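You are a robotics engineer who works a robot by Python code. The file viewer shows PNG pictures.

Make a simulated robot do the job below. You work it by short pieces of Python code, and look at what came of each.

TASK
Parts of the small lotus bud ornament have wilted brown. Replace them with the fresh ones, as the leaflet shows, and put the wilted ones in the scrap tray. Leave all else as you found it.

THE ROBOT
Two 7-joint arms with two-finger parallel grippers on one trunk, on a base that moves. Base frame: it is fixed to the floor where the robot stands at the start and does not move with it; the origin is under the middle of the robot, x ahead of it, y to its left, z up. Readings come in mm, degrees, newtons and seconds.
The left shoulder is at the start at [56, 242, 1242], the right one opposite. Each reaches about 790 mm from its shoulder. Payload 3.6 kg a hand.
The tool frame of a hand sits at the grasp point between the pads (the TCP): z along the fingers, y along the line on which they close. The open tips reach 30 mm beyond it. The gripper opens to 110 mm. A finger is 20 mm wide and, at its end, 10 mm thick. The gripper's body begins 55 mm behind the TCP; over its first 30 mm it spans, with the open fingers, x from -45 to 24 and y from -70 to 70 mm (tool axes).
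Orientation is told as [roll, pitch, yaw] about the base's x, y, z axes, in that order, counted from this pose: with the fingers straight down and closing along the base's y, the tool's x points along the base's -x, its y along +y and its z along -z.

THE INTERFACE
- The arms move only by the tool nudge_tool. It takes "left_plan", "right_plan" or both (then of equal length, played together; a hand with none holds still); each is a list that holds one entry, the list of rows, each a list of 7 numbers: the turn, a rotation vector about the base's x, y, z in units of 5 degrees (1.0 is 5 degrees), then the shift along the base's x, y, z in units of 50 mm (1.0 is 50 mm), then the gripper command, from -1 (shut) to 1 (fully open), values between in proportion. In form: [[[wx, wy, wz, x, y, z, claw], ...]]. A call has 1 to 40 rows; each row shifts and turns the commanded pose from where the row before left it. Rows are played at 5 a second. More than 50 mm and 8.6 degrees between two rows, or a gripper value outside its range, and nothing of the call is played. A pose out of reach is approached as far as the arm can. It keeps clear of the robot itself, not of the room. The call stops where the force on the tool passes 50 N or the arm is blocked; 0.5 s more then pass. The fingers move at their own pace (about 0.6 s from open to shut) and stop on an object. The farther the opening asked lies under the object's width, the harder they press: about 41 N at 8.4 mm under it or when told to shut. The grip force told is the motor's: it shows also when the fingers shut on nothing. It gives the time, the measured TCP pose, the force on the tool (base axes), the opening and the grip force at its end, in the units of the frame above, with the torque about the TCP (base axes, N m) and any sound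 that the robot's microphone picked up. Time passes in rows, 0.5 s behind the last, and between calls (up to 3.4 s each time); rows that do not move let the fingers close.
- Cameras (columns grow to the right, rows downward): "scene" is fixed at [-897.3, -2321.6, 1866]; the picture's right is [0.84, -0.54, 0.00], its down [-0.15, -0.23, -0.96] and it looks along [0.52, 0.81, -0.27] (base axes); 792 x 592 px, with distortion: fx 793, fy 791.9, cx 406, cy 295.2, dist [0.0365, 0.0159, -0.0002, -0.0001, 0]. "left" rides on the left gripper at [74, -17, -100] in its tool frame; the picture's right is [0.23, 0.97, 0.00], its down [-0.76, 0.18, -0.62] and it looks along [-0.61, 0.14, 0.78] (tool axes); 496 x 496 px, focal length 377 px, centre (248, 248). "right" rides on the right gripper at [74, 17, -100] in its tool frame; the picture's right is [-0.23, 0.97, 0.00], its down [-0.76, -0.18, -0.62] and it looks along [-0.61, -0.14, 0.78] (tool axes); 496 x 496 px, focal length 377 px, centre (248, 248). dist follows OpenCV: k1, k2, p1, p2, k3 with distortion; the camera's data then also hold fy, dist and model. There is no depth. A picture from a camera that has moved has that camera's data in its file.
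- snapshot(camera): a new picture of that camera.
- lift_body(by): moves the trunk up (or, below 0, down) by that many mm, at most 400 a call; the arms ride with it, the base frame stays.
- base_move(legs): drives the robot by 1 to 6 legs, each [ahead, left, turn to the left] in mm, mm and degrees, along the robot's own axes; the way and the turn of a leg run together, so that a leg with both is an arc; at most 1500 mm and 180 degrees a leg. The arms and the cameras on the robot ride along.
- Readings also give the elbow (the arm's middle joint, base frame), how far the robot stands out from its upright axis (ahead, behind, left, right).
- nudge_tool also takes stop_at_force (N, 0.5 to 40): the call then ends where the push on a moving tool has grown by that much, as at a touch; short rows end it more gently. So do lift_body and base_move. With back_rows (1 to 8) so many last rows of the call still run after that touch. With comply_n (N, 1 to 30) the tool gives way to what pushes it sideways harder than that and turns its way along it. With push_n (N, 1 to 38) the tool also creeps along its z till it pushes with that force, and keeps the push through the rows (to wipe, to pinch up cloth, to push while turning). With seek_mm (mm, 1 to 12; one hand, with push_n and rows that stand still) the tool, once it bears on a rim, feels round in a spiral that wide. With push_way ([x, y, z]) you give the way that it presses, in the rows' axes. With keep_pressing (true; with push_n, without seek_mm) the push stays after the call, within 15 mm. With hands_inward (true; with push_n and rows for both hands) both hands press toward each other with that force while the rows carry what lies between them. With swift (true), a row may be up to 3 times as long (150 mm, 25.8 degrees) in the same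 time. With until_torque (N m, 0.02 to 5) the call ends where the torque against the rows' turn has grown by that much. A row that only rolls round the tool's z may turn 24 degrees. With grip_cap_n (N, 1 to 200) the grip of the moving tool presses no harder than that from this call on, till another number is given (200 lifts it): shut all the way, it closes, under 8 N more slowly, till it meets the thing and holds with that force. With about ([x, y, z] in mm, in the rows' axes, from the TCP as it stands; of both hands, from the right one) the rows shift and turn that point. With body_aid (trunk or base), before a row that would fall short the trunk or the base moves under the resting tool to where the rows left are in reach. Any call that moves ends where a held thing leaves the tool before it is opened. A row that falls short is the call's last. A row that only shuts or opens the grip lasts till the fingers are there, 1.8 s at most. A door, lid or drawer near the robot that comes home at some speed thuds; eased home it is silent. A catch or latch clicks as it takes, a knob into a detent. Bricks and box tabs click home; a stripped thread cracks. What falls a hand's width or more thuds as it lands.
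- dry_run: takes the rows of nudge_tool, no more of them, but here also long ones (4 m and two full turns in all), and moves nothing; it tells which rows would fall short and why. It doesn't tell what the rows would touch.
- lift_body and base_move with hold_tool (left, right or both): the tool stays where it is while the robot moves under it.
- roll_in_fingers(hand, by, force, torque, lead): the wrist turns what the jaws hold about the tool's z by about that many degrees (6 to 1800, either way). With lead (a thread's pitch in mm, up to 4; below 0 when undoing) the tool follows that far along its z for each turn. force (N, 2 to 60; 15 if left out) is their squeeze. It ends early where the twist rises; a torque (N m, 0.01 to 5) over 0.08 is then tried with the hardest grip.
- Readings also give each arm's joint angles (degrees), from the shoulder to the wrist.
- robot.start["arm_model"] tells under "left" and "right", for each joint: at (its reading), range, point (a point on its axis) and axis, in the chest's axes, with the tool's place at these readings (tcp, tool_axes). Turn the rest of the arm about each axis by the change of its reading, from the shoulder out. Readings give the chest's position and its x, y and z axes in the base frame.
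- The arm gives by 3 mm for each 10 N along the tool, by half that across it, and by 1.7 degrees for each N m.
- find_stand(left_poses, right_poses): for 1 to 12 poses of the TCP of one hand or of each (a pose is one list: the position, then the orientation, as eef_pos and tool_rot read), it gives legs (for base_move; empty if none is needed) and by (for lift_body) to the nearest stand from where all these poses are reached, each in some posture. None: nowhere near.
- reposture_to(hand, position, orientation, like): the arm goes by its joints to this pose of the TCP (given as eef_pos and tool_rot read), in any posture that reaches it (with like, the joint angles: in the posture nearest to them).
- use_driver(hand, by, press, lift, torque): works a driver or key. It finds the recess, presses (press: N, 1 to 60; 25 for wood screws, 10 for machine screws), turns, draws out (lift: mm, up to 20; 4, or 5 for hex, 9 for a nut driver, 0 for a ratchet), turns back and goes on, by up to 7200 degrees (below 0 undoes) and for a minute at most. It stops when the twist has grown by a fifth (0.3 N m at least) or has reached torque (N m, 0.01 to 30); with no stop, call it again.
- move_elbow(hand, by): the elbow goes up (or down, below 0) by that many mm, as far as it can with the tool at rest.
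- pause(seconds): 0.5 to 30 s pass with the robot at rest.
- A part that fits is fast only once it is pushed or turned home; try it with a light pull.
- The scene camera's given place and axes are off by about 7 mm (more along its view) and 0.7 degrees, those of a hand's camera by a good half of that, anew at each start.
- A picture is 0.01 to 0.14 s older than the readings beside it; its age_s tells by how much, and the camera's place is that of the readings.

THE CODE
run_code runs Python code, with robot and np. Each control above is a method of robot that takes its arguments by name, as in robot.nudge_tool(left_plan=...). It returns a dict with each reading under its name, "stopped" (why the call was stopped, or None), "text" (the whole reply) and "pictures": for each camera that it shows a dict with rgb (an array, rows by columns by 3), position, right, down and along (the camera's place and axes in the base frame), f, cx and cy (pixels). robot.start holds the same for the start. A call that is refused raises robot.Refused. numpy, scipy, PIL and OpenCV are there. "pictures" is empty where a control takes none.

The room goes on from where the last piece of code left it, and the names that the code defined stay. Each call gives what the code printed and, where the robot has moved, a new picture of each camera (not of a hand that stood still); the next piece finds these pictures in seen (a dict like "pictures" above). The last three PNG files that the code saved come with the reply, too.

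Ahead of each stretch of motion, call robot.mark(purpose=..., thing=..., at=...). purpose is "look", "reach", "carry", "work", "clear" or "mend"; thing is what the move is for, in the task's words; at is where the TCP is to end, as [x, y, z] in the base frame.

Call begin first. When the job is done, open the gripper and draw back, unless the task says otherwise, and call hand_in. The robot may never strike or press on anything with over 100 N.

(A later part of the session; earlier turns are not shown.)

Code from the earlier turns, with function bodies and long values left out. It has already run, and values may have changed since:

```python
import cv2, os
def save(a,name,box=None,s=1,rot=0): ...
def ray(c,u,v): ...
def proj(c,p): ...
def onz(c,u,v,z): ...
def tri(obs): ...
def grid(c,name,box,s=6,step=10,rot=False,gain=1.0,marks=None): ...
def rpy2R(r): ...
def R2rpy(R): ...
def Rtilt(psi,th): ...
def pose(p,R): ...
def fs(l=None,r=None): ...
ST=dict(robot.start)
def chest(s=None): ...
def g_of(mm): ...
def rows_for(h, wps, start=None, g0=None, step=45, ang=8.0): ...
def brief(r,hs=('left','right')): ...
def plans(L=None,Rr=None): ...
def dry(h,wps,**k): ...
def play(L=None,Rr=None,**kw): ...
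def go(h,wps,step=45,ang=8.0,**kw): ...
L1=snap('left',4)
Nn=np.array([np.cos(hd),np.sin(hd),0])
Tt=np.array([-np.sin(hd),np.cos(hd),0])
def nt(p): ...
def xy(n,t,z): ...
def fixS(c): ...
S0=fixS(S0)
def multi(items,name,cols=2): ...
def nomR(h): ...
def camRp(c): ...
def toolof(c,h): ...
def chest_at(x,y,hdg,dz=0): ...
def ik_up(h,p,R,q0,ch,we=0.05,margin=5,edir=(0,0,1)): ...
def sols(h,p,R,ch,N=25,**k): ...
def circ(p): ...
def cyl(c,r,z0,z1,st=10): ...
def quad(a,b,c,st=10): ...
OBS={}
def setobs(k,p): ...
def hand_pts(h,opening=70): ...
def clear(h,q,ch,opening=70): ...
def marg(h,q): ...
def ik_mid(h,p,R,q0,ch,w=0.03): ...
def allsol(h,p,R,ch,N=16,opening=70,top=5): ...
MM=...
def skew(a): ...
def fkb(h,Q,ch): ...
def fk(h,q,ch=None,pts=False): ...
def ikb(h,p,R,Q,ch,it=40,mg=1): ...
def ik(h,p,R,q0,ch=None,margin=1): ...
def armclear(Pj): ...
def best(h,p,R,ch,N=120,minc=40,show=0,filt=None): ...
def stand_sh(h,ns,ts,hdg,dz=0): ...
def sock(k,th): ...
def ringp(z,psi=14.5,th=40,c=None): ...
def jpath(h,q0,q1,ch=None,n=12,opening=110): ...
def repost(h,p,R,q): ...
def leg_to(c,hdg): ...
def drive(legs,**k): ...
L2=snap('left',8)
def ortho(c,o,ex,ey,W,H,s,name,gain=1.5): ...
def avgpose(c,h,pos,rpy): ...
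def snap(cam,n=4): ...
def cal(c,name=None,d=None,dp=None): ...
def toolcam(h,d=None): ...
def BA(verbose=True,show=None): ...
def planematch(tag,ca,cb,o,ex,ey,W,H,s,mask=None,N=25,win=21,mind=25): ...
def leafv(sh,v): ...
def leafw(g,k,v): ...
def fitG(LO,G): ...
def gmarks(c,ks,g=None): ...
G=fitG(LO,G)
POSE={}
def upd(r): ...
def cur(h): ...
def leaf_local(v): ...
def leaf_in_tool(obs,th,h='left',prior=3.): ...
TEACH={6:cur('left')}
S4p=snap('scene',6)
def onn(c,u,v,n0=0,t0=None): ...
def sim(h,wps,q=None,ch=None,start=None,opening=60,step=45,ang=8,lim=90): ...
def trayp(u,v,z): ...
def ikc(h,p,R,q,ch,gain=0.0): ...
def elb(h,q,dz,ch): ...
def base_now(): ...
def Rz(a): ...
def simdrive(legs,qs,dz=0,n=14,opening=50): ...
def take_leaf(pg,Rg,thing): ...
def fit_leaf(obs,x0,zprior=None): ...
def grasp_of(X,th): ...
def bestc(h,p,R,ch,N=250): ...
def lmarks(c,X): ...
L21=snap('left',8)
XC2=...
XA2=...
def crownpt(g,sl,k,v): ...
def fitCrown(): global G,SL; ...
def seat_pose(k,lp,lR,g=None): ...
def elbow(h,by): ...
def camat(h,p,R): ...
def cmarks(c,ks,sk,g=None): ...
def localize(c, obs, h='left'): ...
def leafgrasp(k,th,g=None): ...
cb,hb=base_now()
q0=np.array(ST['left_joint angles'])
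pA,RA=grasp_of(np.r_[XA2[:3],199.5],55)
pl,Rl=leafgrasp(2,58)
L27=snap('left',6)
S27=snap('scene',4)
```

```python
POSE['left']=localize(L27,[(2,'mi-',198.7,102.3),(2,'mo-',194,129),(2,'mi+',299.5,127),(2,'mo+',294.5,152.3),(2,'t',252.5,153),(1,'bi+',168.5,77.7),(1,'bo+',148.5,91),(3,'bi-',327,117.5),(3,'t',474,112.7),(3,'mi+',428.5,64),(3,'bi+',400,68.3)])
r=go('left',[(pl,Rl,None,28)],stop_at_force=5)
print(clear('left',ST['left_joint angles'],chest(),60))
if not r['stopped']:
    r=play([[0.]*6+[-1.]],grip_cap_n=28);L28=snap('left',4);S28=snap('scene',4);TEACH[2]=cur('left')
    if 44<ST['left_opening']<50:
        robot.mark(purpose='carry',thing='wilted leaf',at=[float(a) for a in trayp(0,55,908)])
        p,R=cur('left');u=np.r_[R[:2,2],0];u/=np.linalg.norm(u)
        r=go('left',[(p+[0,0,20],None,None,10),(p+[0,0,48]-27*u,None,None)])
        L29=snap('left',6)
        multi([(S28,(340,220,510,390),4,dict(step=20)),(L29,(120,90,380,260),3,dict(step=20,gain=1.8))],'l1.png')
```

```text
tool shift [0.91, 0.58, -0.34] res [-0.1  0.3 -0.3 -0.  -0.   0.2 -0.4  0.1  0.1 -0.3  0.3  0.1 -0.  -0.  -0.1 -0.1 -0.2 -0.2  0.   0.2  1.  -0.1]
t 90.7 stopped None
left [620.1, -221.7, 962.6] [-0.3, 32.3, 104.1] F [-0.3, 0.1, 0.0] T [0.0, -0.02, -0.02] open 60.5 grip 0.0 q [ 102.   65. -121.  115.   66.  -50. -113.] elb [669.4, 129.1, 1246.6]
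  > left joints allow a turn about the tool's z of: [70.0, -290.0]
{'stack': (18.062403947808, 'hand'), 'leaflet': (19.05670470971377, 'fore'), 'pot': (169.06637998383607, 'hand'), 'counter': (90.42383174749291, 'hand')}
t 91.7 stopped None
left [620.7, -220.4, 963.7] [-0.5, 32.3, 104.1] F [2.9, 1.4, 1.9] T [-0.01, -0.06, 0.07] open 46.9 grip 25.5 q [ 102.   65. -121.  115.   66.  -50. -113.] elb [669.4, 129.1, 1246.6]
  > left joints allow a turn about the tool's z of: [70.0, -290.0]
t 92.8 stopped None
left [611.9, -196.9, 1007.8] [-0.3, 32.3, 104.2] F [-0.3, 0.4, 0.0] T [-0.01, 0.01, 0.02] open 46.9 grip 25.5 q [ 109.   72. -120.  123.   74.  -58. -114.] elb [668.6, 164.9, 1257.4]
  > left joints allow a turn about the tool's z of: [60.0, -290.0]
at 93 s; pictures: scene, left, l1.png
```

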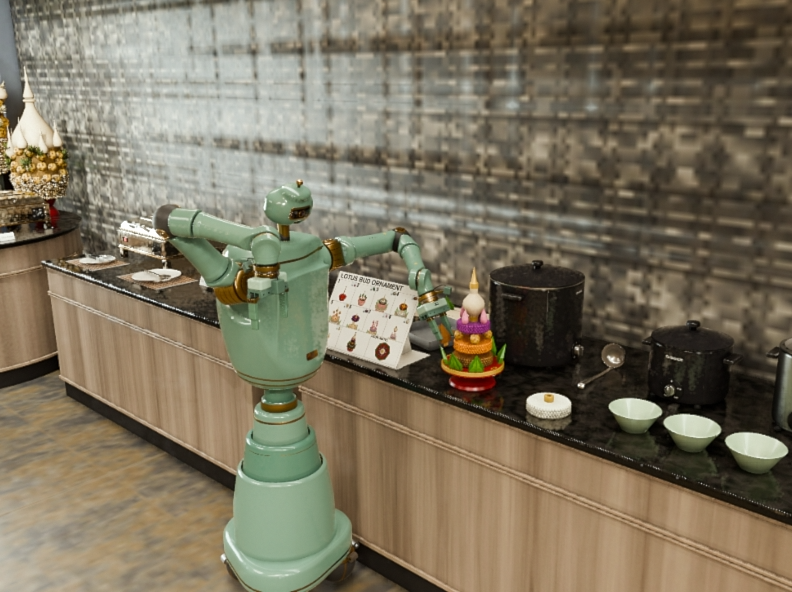

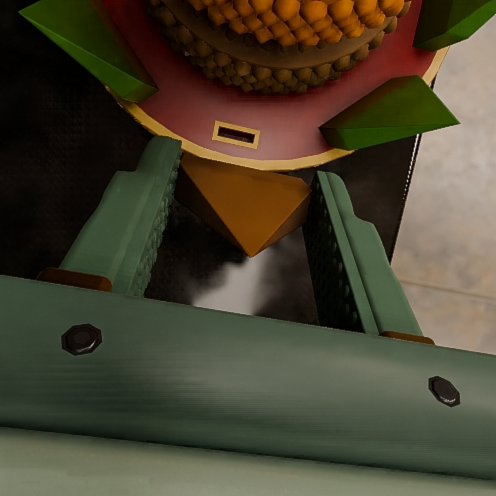

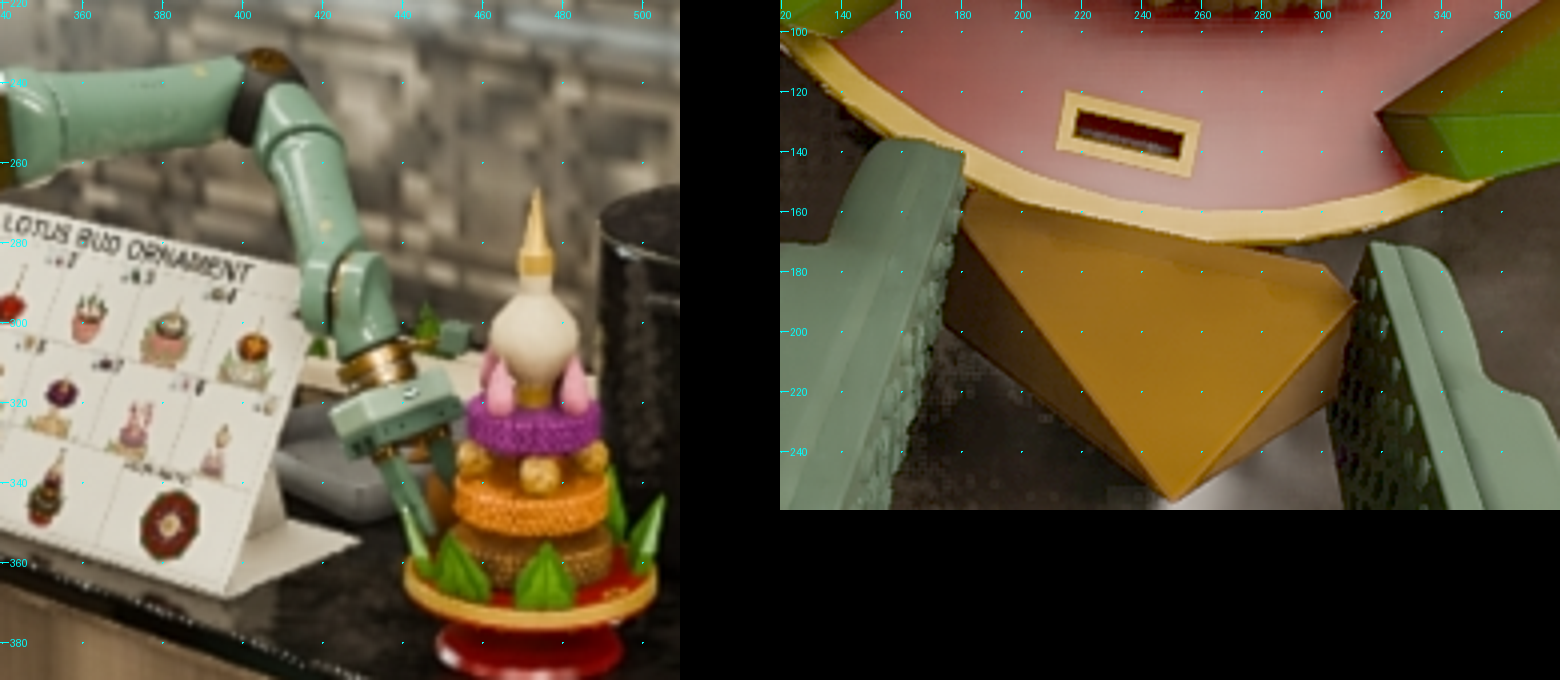

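```python
def sdiff(a,b,box):
    A=cv2.cvtColor(a['rgb'][box[1]:box[3],box[0]:box[2]],cv2.COLOR_RGB2GRAY).astype(np.float32);B=cv2.cvtColor(b['rgb'][box[1]:box[3],box[0]:box[2]],cv2.COLOR_RGB2GRAY).astype(np.float32)
    return np.round(cv2.phaseCorrelate(A,B,cv2.createHanningWindow(A.shape[::-1],cv2.CV_32F))[0],2).tolist()
S29=snap('scene',4);print('leaflet shift px',sdiff(S4p,S29,(335,300,400,360)))
robot.mark(purpose='carry',thing='wilted leaf',at=[float(a) for a in trayp(84,-56,904)])
r=go('left',[(xy(560,-335,1125),Rtilt(-55,58),None)])
wt=[(xy(680,-325,1160),Rtilt(-25,58),None),(xy(830,-240,1115),Rtilt(-5,58),None),(trayp(78,-56,990),Rtilt(0,60),None),(trayp(84,-56,904),None,None,29)]
pA,RA=grasp_of(np.r_[XA2[:3],199.5],58)
wa=[(trayp(75,-45,970),None,None),(pA-55*RA[:,2]+[0,0,12],RA,None)]
for e in(-25,-40):
    q=elb('left',np.array(ST['left_joint angles']),e,chest());print(e,np.round(q));sim('left',wt+wa+[(pA,None,None)],q=q)
```

```text
leaflet shift px [0.06, -0.0]
t 93.8 stopped None
left [633.1, -161.2, 1127.9] [0.4, 32.0, 124.7] F [0.4, -0.3, -0.1] T [-0.02, 0.01, -0.01] open 46.9 grip 25.3 q [ 130.   77. -117.  129.   98.  -87.  -94.] elb [662.5, 201.5, 1281.9]
  > left joints allow a turn about the tool's z of: [80.0, -260.0]
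-25 [109.  78. -94. 129.  99. -93. -93.]
[ 680. -325. 1160.] 4 r q [ 114.   80.  -94.  115.  104. -110.  -75.] err 0.0 dq 5 E [ 693.   11. 1262.] {'stack': (76, 'hand'), 'leaflet': (58, 'hand')}
[ 830. -240. 1115.] 4 r q [ 111.   93.  -97.  101.   93. -101.  -84.] err 0.0 dq 5 E [ 690.   80. 1238.] {'leaflet': (85, 'upper'), 'pot': (74, 'hand')}
[ 892. -182.  990.] 4 r q [ 102.   97. -110.   90.   81.  -71.  -94.] err 0.0 dq 8 E [ 686.  100. 1227.] {'leaflet': (77, 'upper'), 'pot': (83, 'hand')}
[ 898. -183.  904.] 3 r q [  94.   89. -122.   81.   74.  -51.  -91.] err 0.0 dq 7 E [ 692.   60. 1222.] {'leaflet': (74, 'upper'), 'counter': (32, 'hand')}
[ 892. -171.  970.] 2 r q [ 101.   98. -114.   90.   78.  -67.  -94.] err 0.0 dq 8 E [ 685.  105. 1225.] {'leaflet': (76, 'upper'), 'counter': (65, 'hand')}
[979. 160. 968.] 8 r q [ 104.  126. -111.   70.   86.  -55. -129.] err 0.0 dq 7 E [ 612.  239. 1206.] {'leaflet': (49, 'upper')}
[1008.  161.  910.] 2 r q [ 119.  118. -129.   51.   90.  -46. -142.] err 0.0 dq 11 E [ 639.  195. 1172.] {'leaflet': (18, 'upper'), 'counter': (38, 'hand')}
-40 [ 95.  78. -78. 129.  99. -97. -92.]
[ 680. -325. 1160.] 4 r q [ 100.   80.  -78.  115.  104. -113.  -74.] err 0.0 dq 5 E [ 693.    8. 1250.] {'stack': (76, 'hand'), 'leaflet': (58, 'hand')}
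[ 830. -240. 1115.] 4 r q [  94.   93.  -82.  101.   93. -100.  -84.] err 0.0 dq 5 E [ 690.   81. 1242.] {'leaflet': (89, 'upper'), 'pot': (74, 'hand')}
[ 892. -182.  990.] 4 r q [ 85.  96. -96.  90.  81. -69. -94.] err 0.0 dq 8 E [ 687.   98. 1237.] {'leaflet': (85, 'upper'), 'pot': (83, 'hand')}
[ 898. -183.  904.] 3 r q [  78.   89. -105.   81.   74.  -51.  -91.] err 0.0 dq 6 E [ 692.   61. 1221.] {'leaflet': (73, 'upper'), 'counter': (32, 'hand')}
[ 892. -171.  970.] 2 r q [ 84.  97. -99.  90.  79. -64. -94.] err 0.0 dq 7 E [ 686.  102. 1236.] {'leaflet': (79, 'upper'), 'counter': (65, 'hand')}
[979. 160. 968.] 8 r q [  87.  123. -113.   70.   95.  -42. -129.] err 0.0 dq 8 E [ 625.  226. 1250.] {'leaflet': (88, 'upper')}
[1008.  161.  910.] 2 r q [ 105.  113. -134.   51.  104.  -36. -144.] err 0.0 dq 13 E [ 651.  185. 1202.] {'leaflet': (51, 'upper'), 'counter': (38, 'hand')}
at 94 s; pictures: scene, left
```

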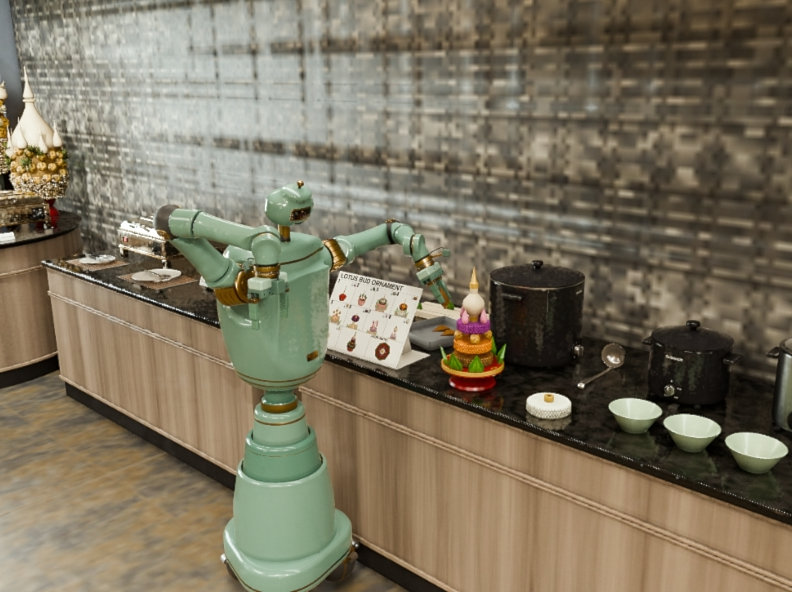

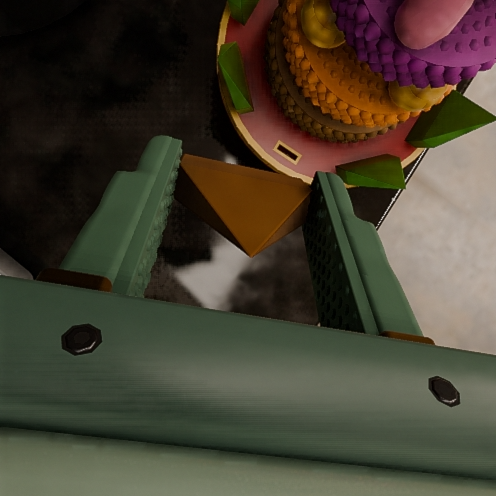

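```python
elbow('left',-45)
q=sim('left',wt+wa+[(pA,None,None)])
assert 80<ST['left_joint angles'][0]<104
r=go('left',wt[:3]);L30=snap('left',3)
q=sim('left',wt[3:]+wa+[(pA,None,None)])
c=cal(L30);print([np.round(proj(c,trayp(u,v,850))) for u,v in[(92,-56),(92,-32),(92,-80),(10,-56)]])
```

```text
t 95.5 stopped None
left [634.8, -161.1, 1130.4] [0.4, 32.2, 124.6] F [0.6, -0.5, 1.9] T [0.08, 0.1, -0.02] open 46.9 grip 25.4 q [ 96.  78. -79. 129.  99. -97. -92.] elb [663.1, 194.8, 1245.7]
[ 680. -325. 1160.] 4 r q [ 100.   80.  -79.  114.  104. -113.  -74.] err 0.0 dq 5 E [ 693.    8. 1252.] {'stack': (76, 'hand'), 'leaflet': (59, 'hand')}
[ 830. -240. 1115.] 4 r q [ 95.  93. -83. 101.  93. -99. -84.] err 0.0 dq 5 E [ 690.   81. 1243.] {'leaflet': (90, 'upper'), 'pot': (74, 'hand')}
[ 892. -182.  990.] 4 r q [ 86.  96. -97.  90.  81. -69. -94.] err 0.0 dq 8 E [ 687.   98. 1237.] {'leaflet': (85, 'upper'), 'pot': (83, 'hand')}
[ 898. -183.  904.] 3 r q [  79.   89. -106.   81.   74.  -51.  -91.] err 0.0 dq 6 E [ 692.   61. 1222.] {'leaflet': (74, 'upper'), 'counter': (32, 'hand')}
[ 892. -171.  970.] 2 r q [  85.   97. -100.   90.   79.  -64.  -94.] err 0.0 dq 7 E [ 686.  102. 1237.] {'leaflet': (80, 'upper'), 'counter': (65, 'hand')}
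[979. 160. 968.] 8 r q [  88.  122. -113.   70.   94.  -42. -129.] err 0.0 dq 8 E [ 625.  227. 1249.] {'leaflet': (89, 'upper')}
[1008.  161.  910.] 2 r q [ 106.  113. -134.   51.  104.  -36. -144.] err 0.0 dq 13 E [ 651.  185. 1202.] {'leaflet': (51, 'upper'), 'counter': (38, 'hand')}
t 98.5 stopped None
left [908.0, 79.4, 989.8] [-0.2, 29.8, -179.7] F [-0.9, -0.3, -0.3] T [0.01, 0.04, -0.03] open 46.9 grip 26.0 q [ 79.  96. -90.  89.  82. -68. -94.] elb [630.9, 285.6, 1238.5]
  > left joints allow a turn about the tool's z of: [70.0, -260.0]
[ 898. -183.  904.] 3 r q [ 72.  89. -98.  81.  75. -52. -92.] err 0.0 dq 6 E [ 692.   62. 1219.] {'leaflet': (71, 'upper'), 'counter': (32, 'hand')}
[ 892. -171.  970.] 2 r q [ 77.  97. -93.  90.  80. -64. -93.] err 0.0 dq 6 E [ 687.  100. 1238.] {'leaflet': (79, 'upper'), 'counter': (64, 'hand')}
[979. 160. 968.] 8 r q [  81.  121. -112.   71.   98.  -38. -130.] err 0.0 dq 9 E [ 629.  220. 1262.] {}
[1008.  161.  910.] 2 r q [ 100.  111. -134.   51.  109.  -33. -145.] err 0.0 dq 13 E [ 655.  181. 1211.] {'leaflet': (61, 'upper'), 'counter': (38, 'hand')}
[array([225., 184.]), array([188., 177.]), array([261., 190.]), array([205., 303.])]
at 99 s; pictures: scene, left
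```

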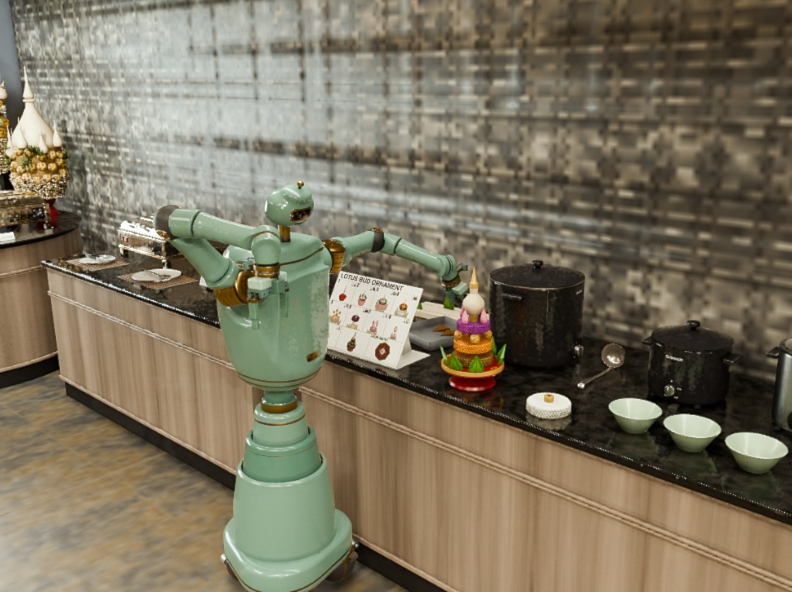

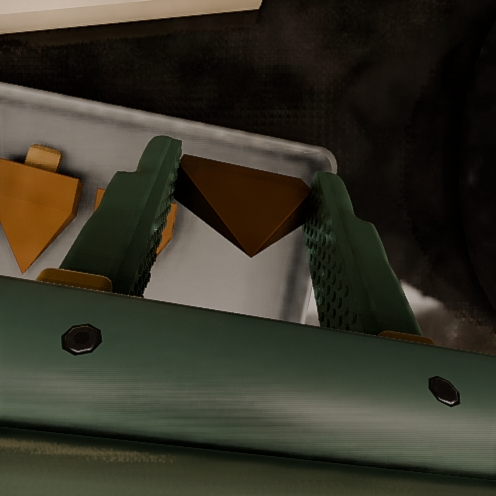

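```python
r=go('left',[(trayp(80,-56,904),None,None,29),(None,None,g_of(57))])
robot.mark(purpose='reach',thing='fresh leaf',at=[float(a) for a in pA])
wa=[(trayp(72,-45,975),None,None),(pA-60*RA[:,2]+[0,0,18],RA,g_of(61))]
q=sim('left',wa+[(pA,None,None)])
r=go('left',wa);L31=snap('left',6)
q=sim('left',[(pA,None,None)])
grid(L31,'l1.png',(100,0,496,260),3.4,step=20,gain=1.7,marks=lmarks(L31,np.r_[XA2[:3],199.5]))
```

```text
t 99.7 stopped None
left [912.1, 80.5, 903.7] [-0.1, 29.6, -179.7] F [0.0, 0.5, 0.9] T [0.01, 0.01, -0.04] open 56.8 grip 0.1 q [ 71.  89. -97.  81.  74. -52. -91.] elb [645.8, 257.9, 1223.0]
  > left joints allow a turn about the tool's z of: [80.0, -260.0]
[ 889. -170.  975.] 2 r q [ 76.  97. -91.  90.  80. -65. -93.] err 0.0 dq 7 E [ 685.  103. 1240.] {'leaflet': (80, 'upper'), 'counter': (67, 'hand')}
[976. 160. 979.] 8 r q [  80.  122. -110.   72.   98.  -40. -129.] err 0.0 dq 8 E [ 625.  225. 1267.] {}
[1008.  161.  910.] 2 r q [ 100.  111. -134.   51.  109.  -33. -145.] err 0.0 dq 15 E [ 655.  181. 1210.] {'leaflet': (60, 'upper'), 'counter': (38, 'hand')}
t 102.4 stopped None
left [887.4, 427.5, 981.8] [-0.3, 32.2, -160.7] F [-0.3, 0.7, -0.2] T [0.0, 0.0, -0.02] open 60.8 grip 0.1 q [  80.  123. -109.   74.   96.  -41. -127.] elb [529.3, 394.6, 1266.9]
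  > left joints allow a turn about the tool's z of: [40.0, -340.0]
[1008.  161.  910.] 2 r q [ 101.  111. -135.   51.  108.  -33. -144.] err 0.0 dq 16 E [ 654.  180. 1210.] {'leaflet': (59, 'upper'), 'counter': (38, 'hand')}
at 102 s; pictures: scene, left, l1.png
```

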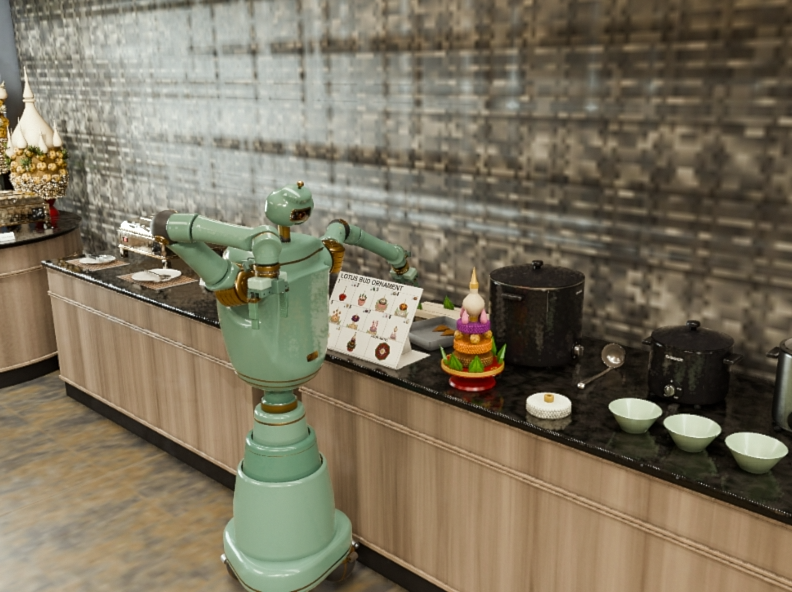

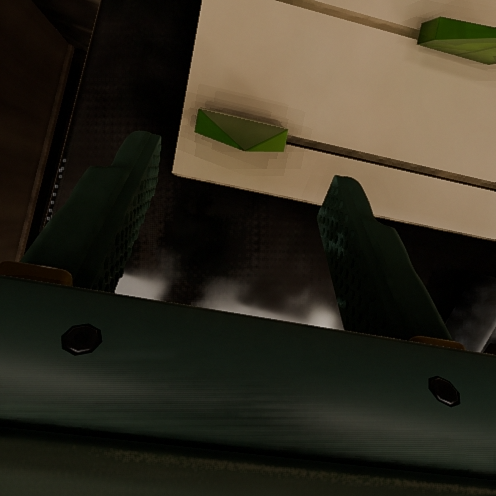

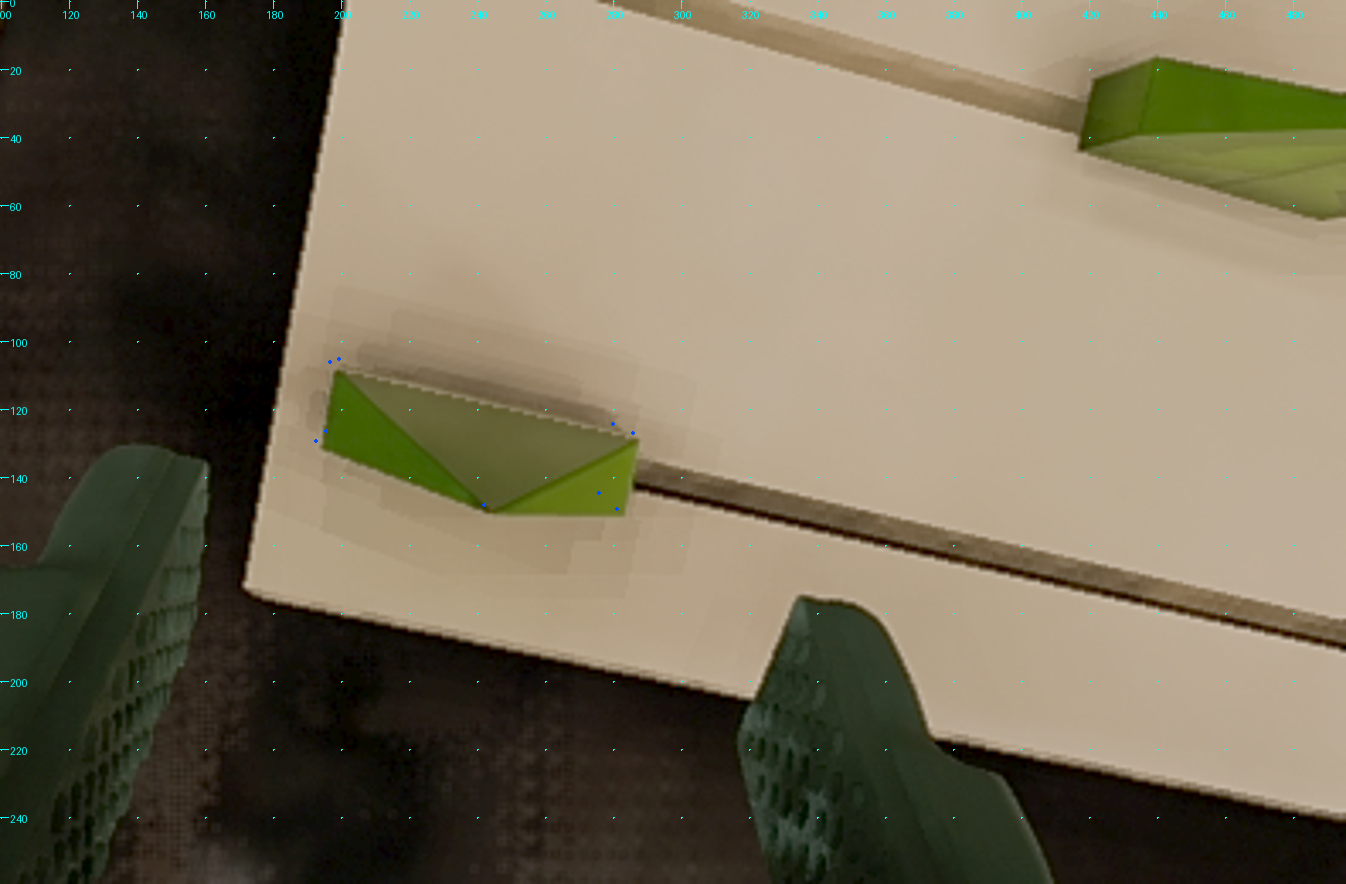

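```python
XA3=fit_leaf([(L31,'mi-',198,108),(L31,'mo-',194,131.3),(L31,'mi+',287.3,129),(L31,'mo+',283,151),(L31,'t',243.7,150.2)],np.r_[XA2[:3],199.5],891)
XC3=fit_leaf([(L31,'bi-',421.3,22.7),(L31,'bo-',416.3,43.7),(L31,'mi-',439.5,16.3),(L31,'mo-',435,39),(L31,'bo+',488,64),(L21,'bo-',204.7,83.7),(L21,'bo+',285.5,98.5),(L21,'mo+',294,87),(L21,'mi+',295.7,68),(L21,'mi-',207.7,51),(L21,'t',267,38.5)],XC2)
pA,RA=grasp_of(XA3,58)
r=go('left',[(pA-30*RA[:,2],RA,None,25),(pA,RA,None,15)],stop_at_force=5)
print(cur('left')[0]-pA,clear('left',ST['left_joint angles'],chest(),60)['leaflet'])
assert not r['stopped']
r=play([[0.]*6+[-1.]],grip_cap_n=32)
assert 44<ST['left_opening']<50
robot.mark(purpose='carry',thing='fresh leaf',at=[float(a) for a in pl])
p,R=cur('left')
r=go('left',[(p+[0,0,20],None,None,10),(p+[0,0,60]-15*Nn,None,None)])
L32=snap('left',8)
grid(L32,'l1.png',(160,130,340,270),7,step=10,gain=2.2)
```

```text
[930.1 443.4 891.  199.6] [1017.7  161.   891. ] [ 0.2 -0.   0.  -0.2 -0.2 -0.2 -0.4  0.   0.3  0.3  0.1]
[1038.1  359.8  894.5  199.7] [1097.5   50.1  894.5] [-0.4 -0.1 -0.3  0.1  0.2 -0.7 -0.7 -0.4  0.2 -0.2 -0.7  1.3 -0.1  0.7  1.   0.8  0.6 -0.2 -0.6 -0.1  0.8 -0.3]
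t 106.2 stopped None
left [917.8, 439.2, 907.2] [0.0, 32.1, -160.6] F [0.3, 0.1, -0.1] T [0.02, -0.01, -0.02] open 60.8 grip 0.1 q [ 101.  112. -134.   52.  106.  -32. -143.] elb [573.8, 359.7, 1209.9]
  > left joints allow a turn about the tool's z of: [30.0, -350.0]
[-2.1 -0.6 -2.7] (58.03101729856225, 'upper')
t 107.1 stopped None
left [918.1, 439.0, 906.8] [0.0, 32.1, -160.6] F [-1.3, 0.6, 0.5] T [-0.01, 0.04, 0.01] open 46.8 grip 31.2 q [ 101.  112. -135.   52.  107.  -33. -144.] elb [573.8, 359.7, 1209.9]
  > left joints allow a turn about the tool's z of: [30.0, -350.0]
t 108.8 stopped None
left [903.7, 435.8, 968.0] [0.0, 32.1, -160.6] F [-0.4, -0.1, -0.3] T [0.0, 0.03, 0.02] open 46.8 grip 30.7 q [  84.  120. -113.   66.  100.  -39. -134.] elb [543.4, 386.9, 1253.7]
  > left joints allow a turn about the tool's z of: [40.0, -340.0]
at 109 s; pictures: scene, left, l1.png
```

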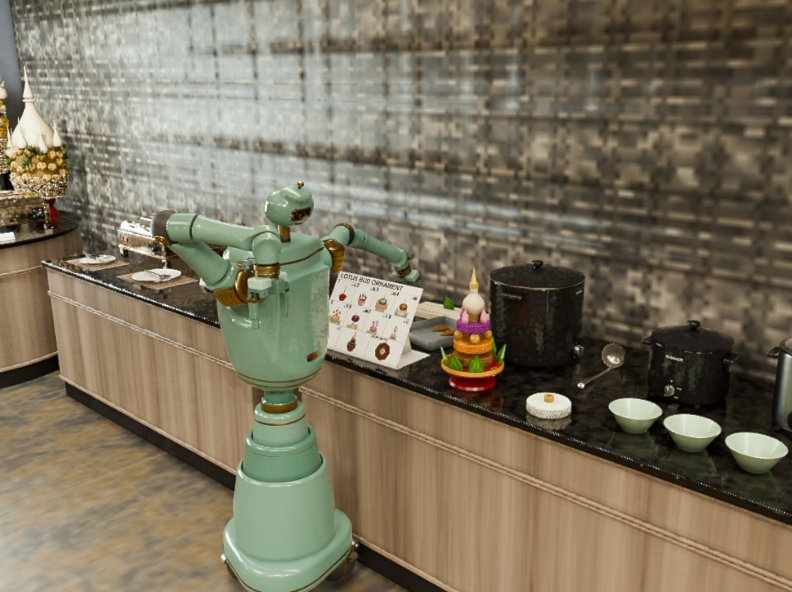

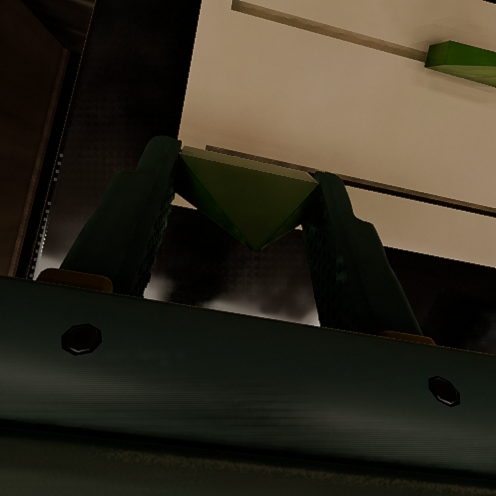

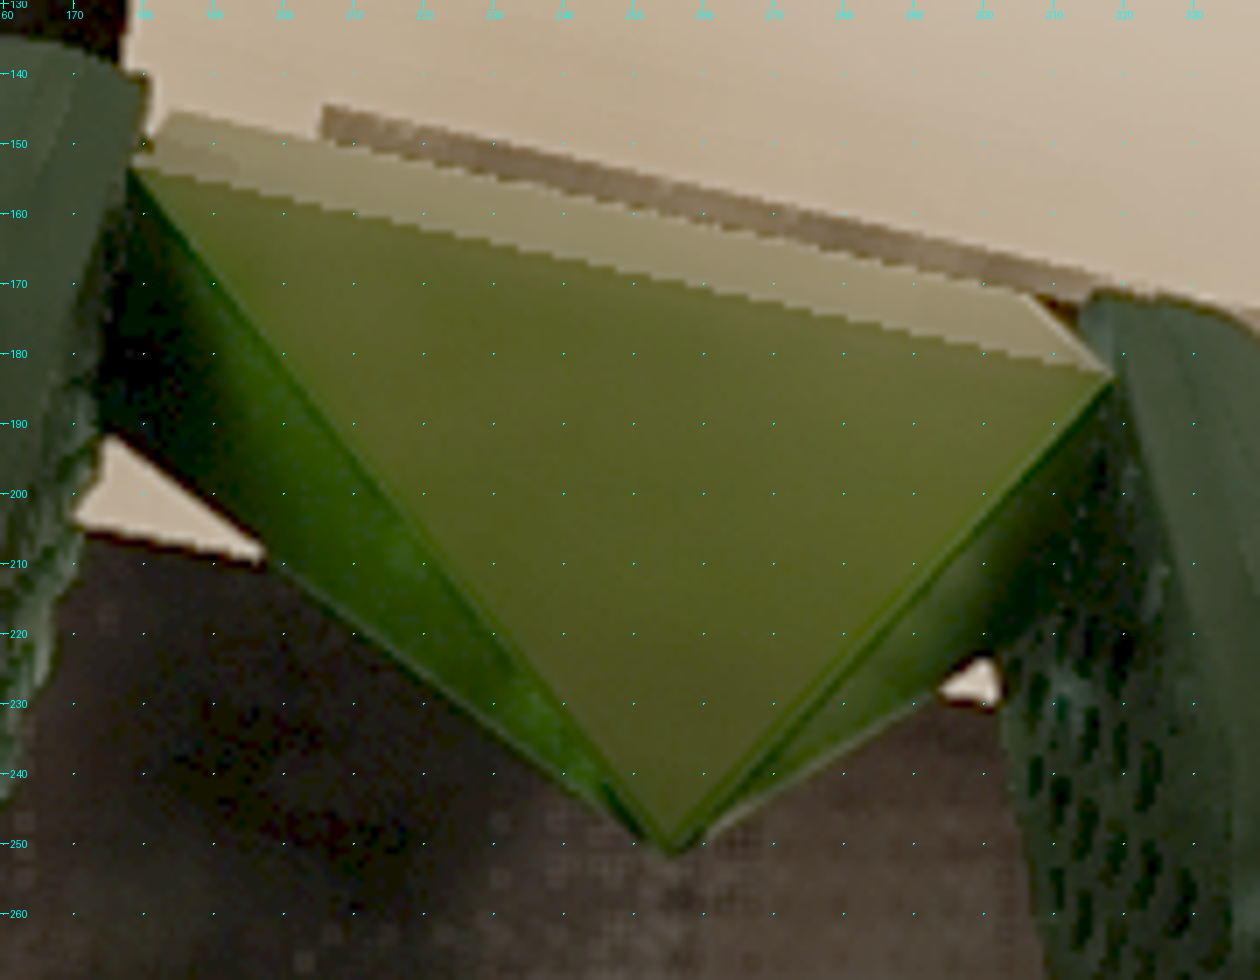

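```python
lpA,lRA=leaf_in_tool([('mi-',177.5,153),('mi+',318.5,183),('bi-',184,145.3),('bi+',306.7,171.5),('t',255.5,252)],58)
ps,Rs=seat_pose(2,lpA,lRA);print(ps,R2rpy(Rs),TEACH[2][0])
for cn in([-10,24,30],[-10,34,30],[10,24,30]):
    w_=ps+Rs@cn;print('corner r,h',np.linalg.norm(w_[:2]-G[:2]),w_[2]-G[2])
uf=np.r_[Rs[:2,2],0];uf/=np.linalg.norm(uf);pre=ps-27*uf+[0,0,38]
wb=[(xy(900,-60,1060),Rtilt(5,58),None),(xy(820,-240,1125),Rtilt(-5,58),None),(xy(680,-325,1160),Rtilt(-25,58),None),(xy(560,-338,1110),Rtilt(-60,58),None)]
q=sim('left',wb,opening=48)
for e in(50,70):
    q2=elb('left',q,e,chest());print(np.round(q2));sim('left',[(pre,Rs,None),(ps,None,None)],q=q2,opening=48)
```

```text
leaf in tool [4.25, 0.03, 17.37, 0.24, -0.64, 0.27] res [0.1, -0.1, 0.6, -0.1, 0.2, 0.1, -0.7, 0.0, -0.1, 0.1]
[ 621.5 -218.2  954.8] [ -0.3  32.6 103.9] [ 620.7 -220.4  963.7]
corner r,h 101.56929922690992 1.588575859281491
corner r,h 104.41641546861578 1.5455761686398546
corner r,h 85.32678634169174 12.376185688579312
[ 900.  -60. 1060.] 6 r q [ 66. 118. -79. 101.  88. -64. -99.] err 0.0 dq 9 E [ 644.  189. 1303.] {}
[ 820. -240. 1125.] 5 r q [  64.   94.  -51.  103.   95. -101.  -82.] err 0.0 dq 9 E [ 689.   82. 1253.] {'pot': (85, 'hand')}
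[ 680. -325. 1160.] 4 r q [  72.   76.  -46.  114.  105. -123.  -72.] err 0.0 dq 6 E [ 691.   -2. 1218.] {'leaflet': (71, 'upper'), 'pot': (81, 'hand')}
[ 560. -338. 1110.] 5 r q [  62.   75.  -45.  128.   97. -102.  -98.] err 0.0 dq 5 E [ 689.   -5. 1197.] {'stack': (70, 'hand'), 'leaflet': (48, 'hand')}
[101.  79. -88. 128.  95. -89. -99.]
[ 535. -359.  993.] 3 r q [  85.   75.  -95.  123.   73.  -63. -118.] err 0.0 dq 9 E [ 689.  -17. 1215.] {'stack': (51, 'hand'), 'leaflet': (26, 'fore')}
[ 534. -386.  955.] 2 r q [  82.   69.  -97.  115.   67.  -57. -118.] err 0.0 dq 4 E [ 681.  -47. 1200.] {'stack': (20, 'hand'), 'leaflet': (0, 'fore'), 'counter': (83, 'hand')}
[ 120.   78. -109.  128.   95.  -84. -100.]
[ 535. -359.  993.] 3 r q [ 103.   73. -116.  123.   71.  -57. -116.] err 0.0 dq 9 E [ 689.  -25. 1240.] {'stack': (51, 'hand'), 'leaflet': (32, 'fore')}
[ 534. -386.  955.] 2 r q [  98.   67. -117.  115.   65.  -51. -114.] err 0.0 dq 4 E [ 680.  -60. 1231.] {'stack': (20, 'hand'), 'leaflet': (9, 'fore'), 'counter': (83, 'hand')}
at 109 s; pictures: none, as the robot has not moved
```

```python
q28=np.array([102,65,-121,115,66,-50,-113.]);p_,R_,Pj=fk('left',q28,chest(),True);Sc=cal(S28)
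mk=[proj(Sc,Pj[3]+f*(Pj[5]-Pj[3])) for f in np.linspace(0,1,9)]+[proj(Sc,Pj[4]),proj(Sc,Pj[6]),proj(Sc,xy(609,-213,1111))]
grid(S28,'s1.png',(385,230,465,320),11,step=10,marks=mk)
A_=fkb('left',q28,chest())[3][0]
cn=xy(609,-213,1111);ax=(Pj[5]-Pj[4]);ax/=np.linalg.norm(ax);d=cn-Pj[5];dn=d-(d@ax)*ax
print('corner from wrist along',d@ax,'dist',np.linalg.norm(dn),'dir.j6axis',(dn/np.linalg.norm(dn))@A_[5],'j6 axis px',proj(Sc,Pj[5]+40*A_[5])-proj(Sc,Pj[5]))
```

```text
corner from wrist along -93.12197602021834 dist 50.38975507974345 dir.j6axis 0.02310389709962532 j6 axis px [-10.6  -1.1]
at 109 s; pictures: s1.png
```

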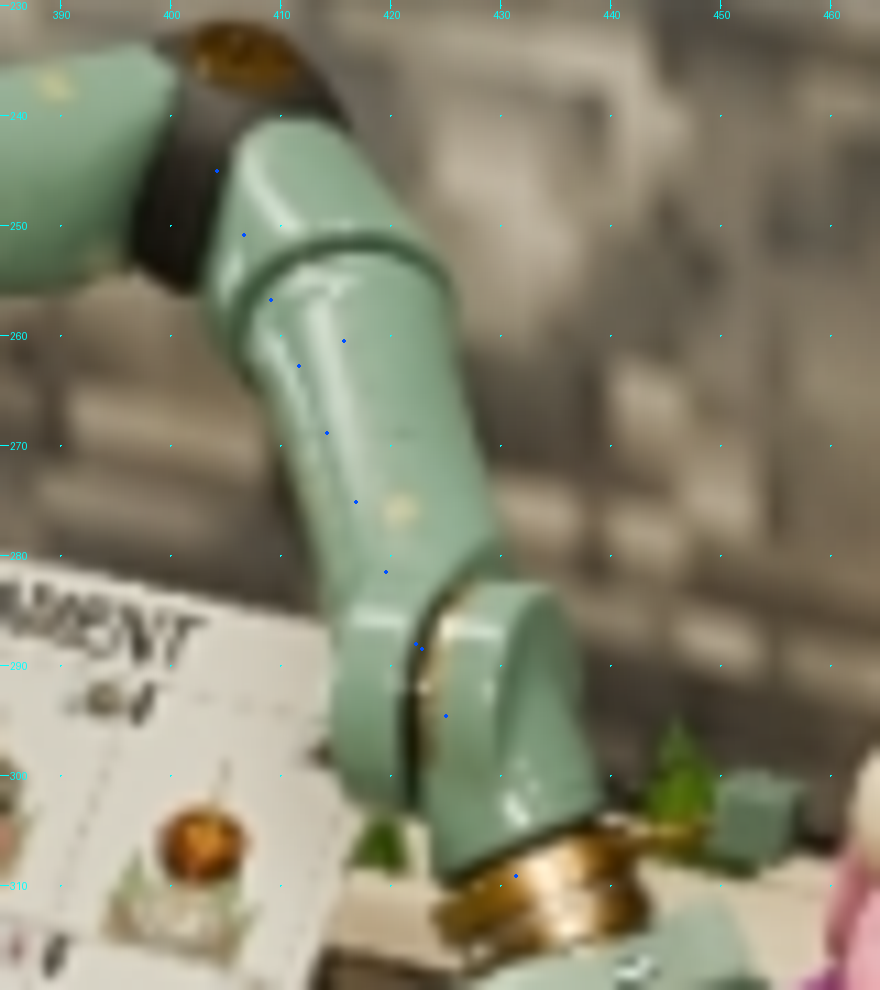

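```python
def edgeplane(c,a,b):
    o,d1=ray(c,*a);_,d2=ray(c,*b);n_=np.cross(d1,d2);return o,n_/np.linalg.norm(n_)
pls=[edgeplane(cal(L1),(300,3.5),(490,33.5)),edgeplane(cal(L2),(280,41),(380,213))]
so,sd=ray(cal(S0),422.7,288.3)
for o,n_ in pls:
    t=((o-so)@n_)/(sd@n_);print(nt(so+t*sd))
A=np.array([n_ for o,n_ in pls]+[Tt]);b=[n_@o for o,n_ in pls]+[-213];print(nt(np.linalg.solve(A,b)))
def foregap(q,ch=None):
    Pj=fk('left',q,ch or chest(),True)[2];ax=(Pj[5]-Pj[4]);ax/=np.linalg.norm(ax);P_=OBS['leaflet'].data;d=P_-Pj[5];al=np.clip(d@ax,-200,0)
    return np.linalg.norm(d-al[:,None]*ax,axis=1).min()-32
for dz in(0,40):
    ch=chest_at(cb[0],cb[1],hb,dz)
    for q3 in(-115,-125,-135):
        q=ik('left',ps,Rs,[q3*-1-19,65,q3,115,66,-50,-113],ch)[0];print(dz,np.round(q),round(foregap(q,ch),1))
print(foregap(q28))
```

```text
[ 608.5 -213.  1111.9]
[ 607.1 -214.2 1112.4]
[ 609.7 -213.  1107.4]
0 [  96.   66. -115.  114.   65.  -51. -114.] 11.7
0 [ 104.   65. -125.  114.   63.  -47. -112.] 17.0
0 [ 110.   62. -133.  114.   61.  -44. -109.] 22.5
40 [  90.   64. -116.  111.   57.  -46. -111.] 18.7
40 [  97.   62. -125.  111.   55.  -43. -108.] 23.7
40 [ 103.   60. -133.  111.   53.  -40. -104.] 28.7
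18.556789330197397
at 109 s; pictures: none, as the robot has not moved
```

```python
robot.mark(purpose='carry',thing='fresh leaf',at=[float(a) for a in ps])
r=go('left',wb)
q0=np.array(ST['left_joint angles'])
for e in range(40,160,5):
    q2=elb('left',q0,e,chest())
    if q2[2]<-124: break
print(e,np.round(q2));elbow('left',e)
q=sim('left',[(pre,Rs,None),(ps,None,None)],opening=48);print(foregap(q))
assert foregap(q)>10
r=go('left',[(pre,Rs,None)])
L33=snap('left',8)
q=sim('left',[(ps,None,None)],opening=48);print(foregap(q))
grid(L33,'l1.png',(0,0,496,260),2.8,step=20,gain=1.8,marks=cmarks(L33,[1,3],[2]))
grid(L33,'l2.png',(160,90,340,200),7,step=10,gain=1.8,marks=cmarks(L33,[],[2]))
```

```text
t 113.2 stopped None
left [630.6, -166.4, 1108.3] [0.1, 32.2, 120.3] F [0.0, 0.1, -0.1] T [0.0, 0.02, -0.04] open 46.8 grip 31.5 q [  64.   75.  -48.  129.   96. -100.  -97.] elb [662.4, 190.4, 1201.8]
  > left joints allow a turn about the tool's z of: [70.0, -270.0]
85 [ 134.   76. -125.  129.   93.  -79.  -99.]
t 115.2 stopped None
left [630.6, -165.9, 1108.5] [0.1, 32.1, 120.4] F [0.2, -0.6, 0.4] T [0.01, -0.02, -0.02] open 46.8 grip 31.4 q [ 134.   76. -125.  129.   94.  -80.  -99.] elb [660.6, 200.2, 1282.5]
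[ 535. -359.  993.] 3 r q [ 116.   71. -130.  123.   70.  -53. -113.] err 0.0 dq 9 E [ 687.  -32. 1261.] {'stack': (51, 'hand'), 'leaflet': (36, 'fore')}
[ 534. -386.  955.] 2 r q [ 109.   64. -130.  115.   63.  -46. -110.] err 0.0 dq 4 E [ 677.  -71. 1253.] {'stack': (20, 'hand'), 'leaflet': (15, 'fore'), 'counter': (83, 'hand')}
19.047590377349735
t 117.0 stopped None
left [619.2, -192.8, 993.7] [-0.3, 32.4, 103.7] F [1.1, -0.4, 0.2] T [0.0, 0.01, 0.02] open 46.8 grip 31.6 q [ 110.   73. -123.  122.   72.  -55. -116.] elb [666.6, 169.1, 1247.1]
  > left joints allow a turn about the tool's z of: [60.0, -290.0]
[ 534. -386.  955.] 2 r q [ 104.   66. -123.  115.   65.  -49. -112.] err 0.0 dq 4 E [ 680.  -65. 1241.] {'stack': (20, 'hand'), 'leaflet': (11, 'fore'), 'counter': (83, 'hand')}
15.208169397234855
at 117 s; pictures: scene, left, l1.png, l2.png
```

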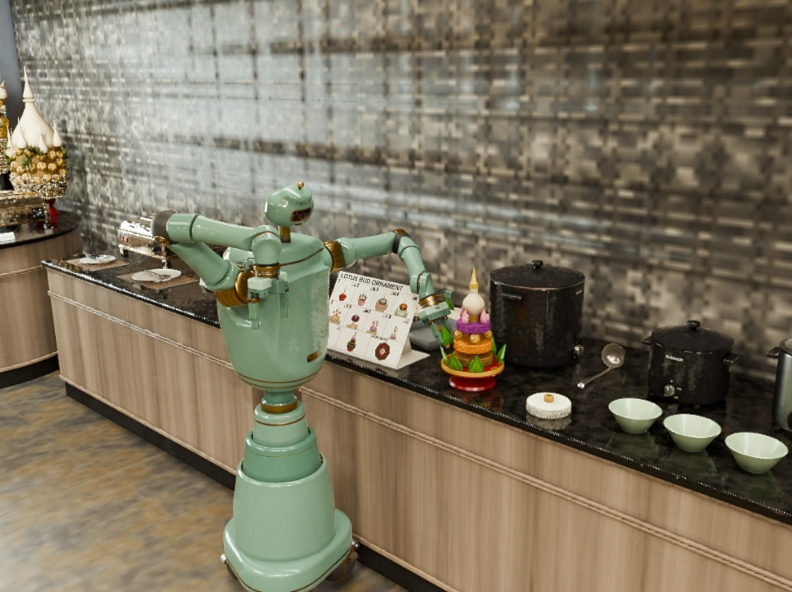

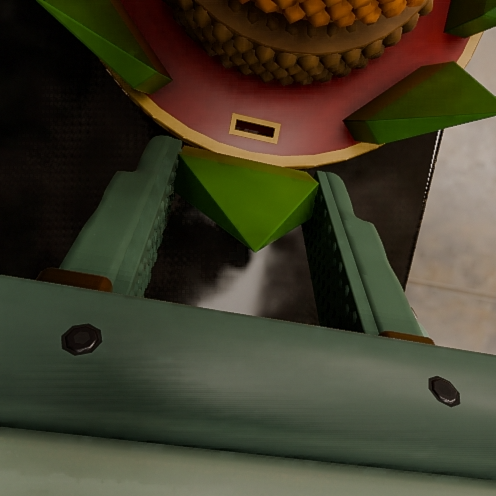

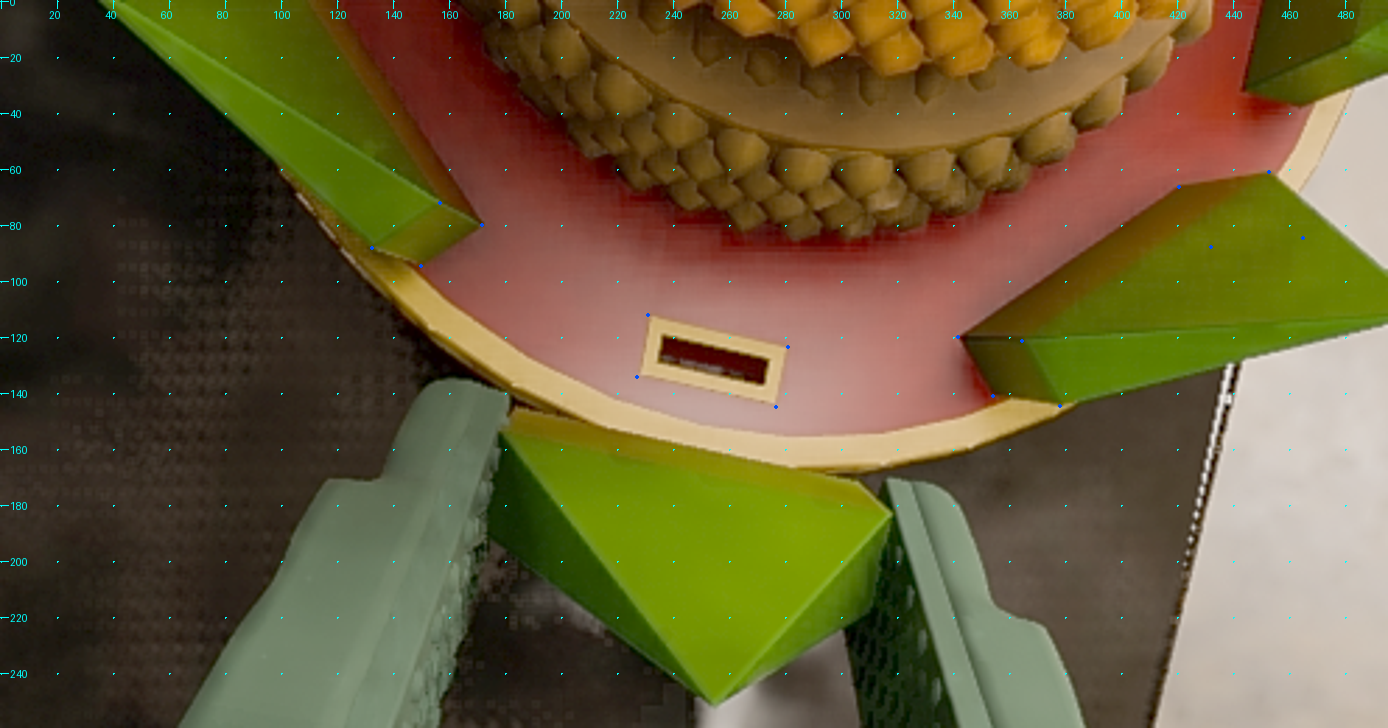

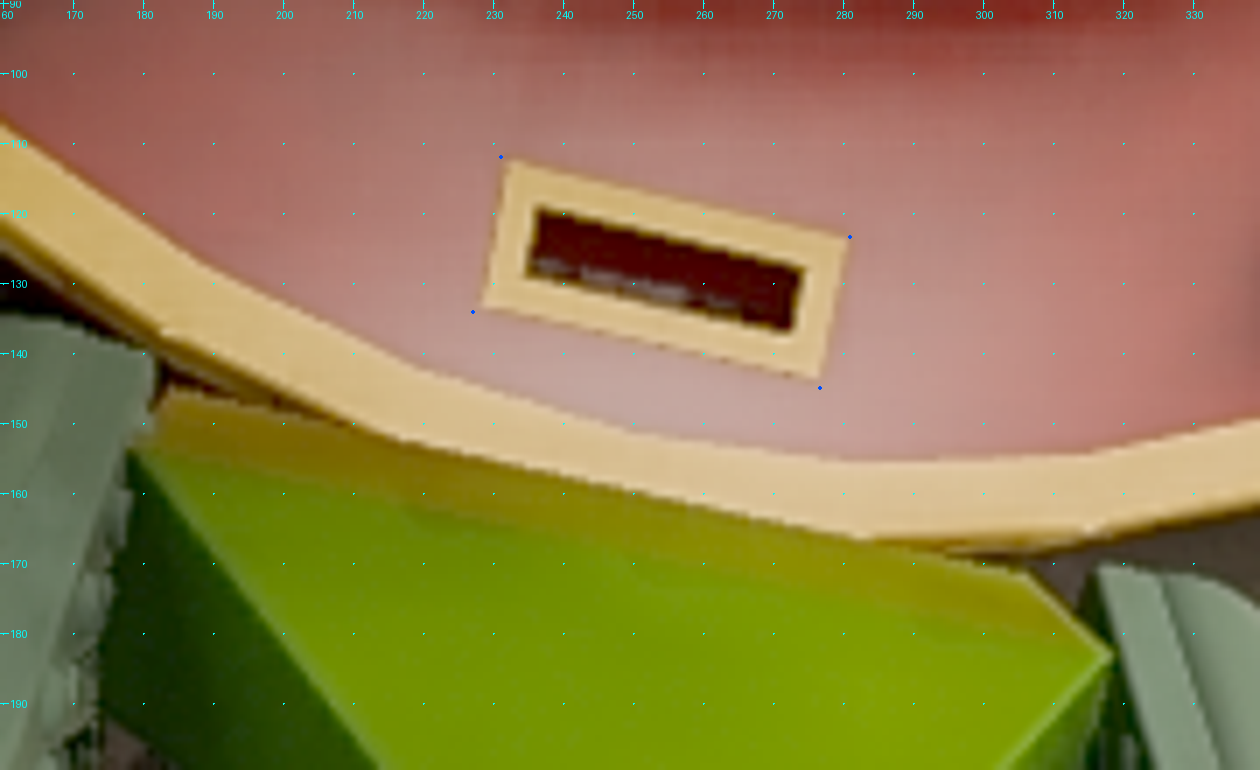

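```python
POSE['left']=localize(L33,[(2,'si-',232,112),(2,'si+',280.5,123),(2,'so+',276.5,143.7),(2,'so-',228,133),(1,'bi+',172,79),(1,'bo+',150,93),(3,'bi-',343,119),(3,'bi+',420,66),(3,'mi+',453.5,60.5),(4,'bi-',443.5,32),(4,'bo-',463.5,37)])
r=go('left',[(ps+[0,0,24]-8*uf,Rs,None,20),(ps+[0,0,16],Rs,None,10)])
L34=snap('left',8);print(cur('left')[0]-ps)
k=dict(step=10,gain=2.0)
multi([(L34,(70,60,190,170),4.5,dict(k,marks=cmarks(L34,[1,3,4],[2]))),(L34,(340,20,496,200),3.5,dict(k,marks=cmarks(L34,[1,3,4],[2]))),(L34,(180,125,320,190),4,dict(k,marks=cmarks(L34,[1,3],[2])))],'l1.png',cols=3)
```

```text
tool shift [-0.01, 0.39, 0.02] res [-0.6 -0.9  0.7 -0.5  0.5  0.5 -0.7  0.2 -0.   0.   0.3  0.5 -0.9  0.2  0.9 -0.6 -0.5 -0.4 -0.5  0.   1.3  1.2]
t 118.3 stopped None
left [620.4, -218.1, 969.7] [-0.3, 32.4, 103.7] F [-0.6, -0.5, 0.2] T [-0.04, -0.01, -0.03] open 46.8 grip 31.7 q [ 106.   67. -122.  117.   68.  -51. -114.] elb [670.7, 136.5, 1246.8]
  > left joints allow a turn about the tool's z of: [60.0, -290.0]
[-1.1  0.1 14.9]
at 118 s; pictures: scene, left, l1.png
```

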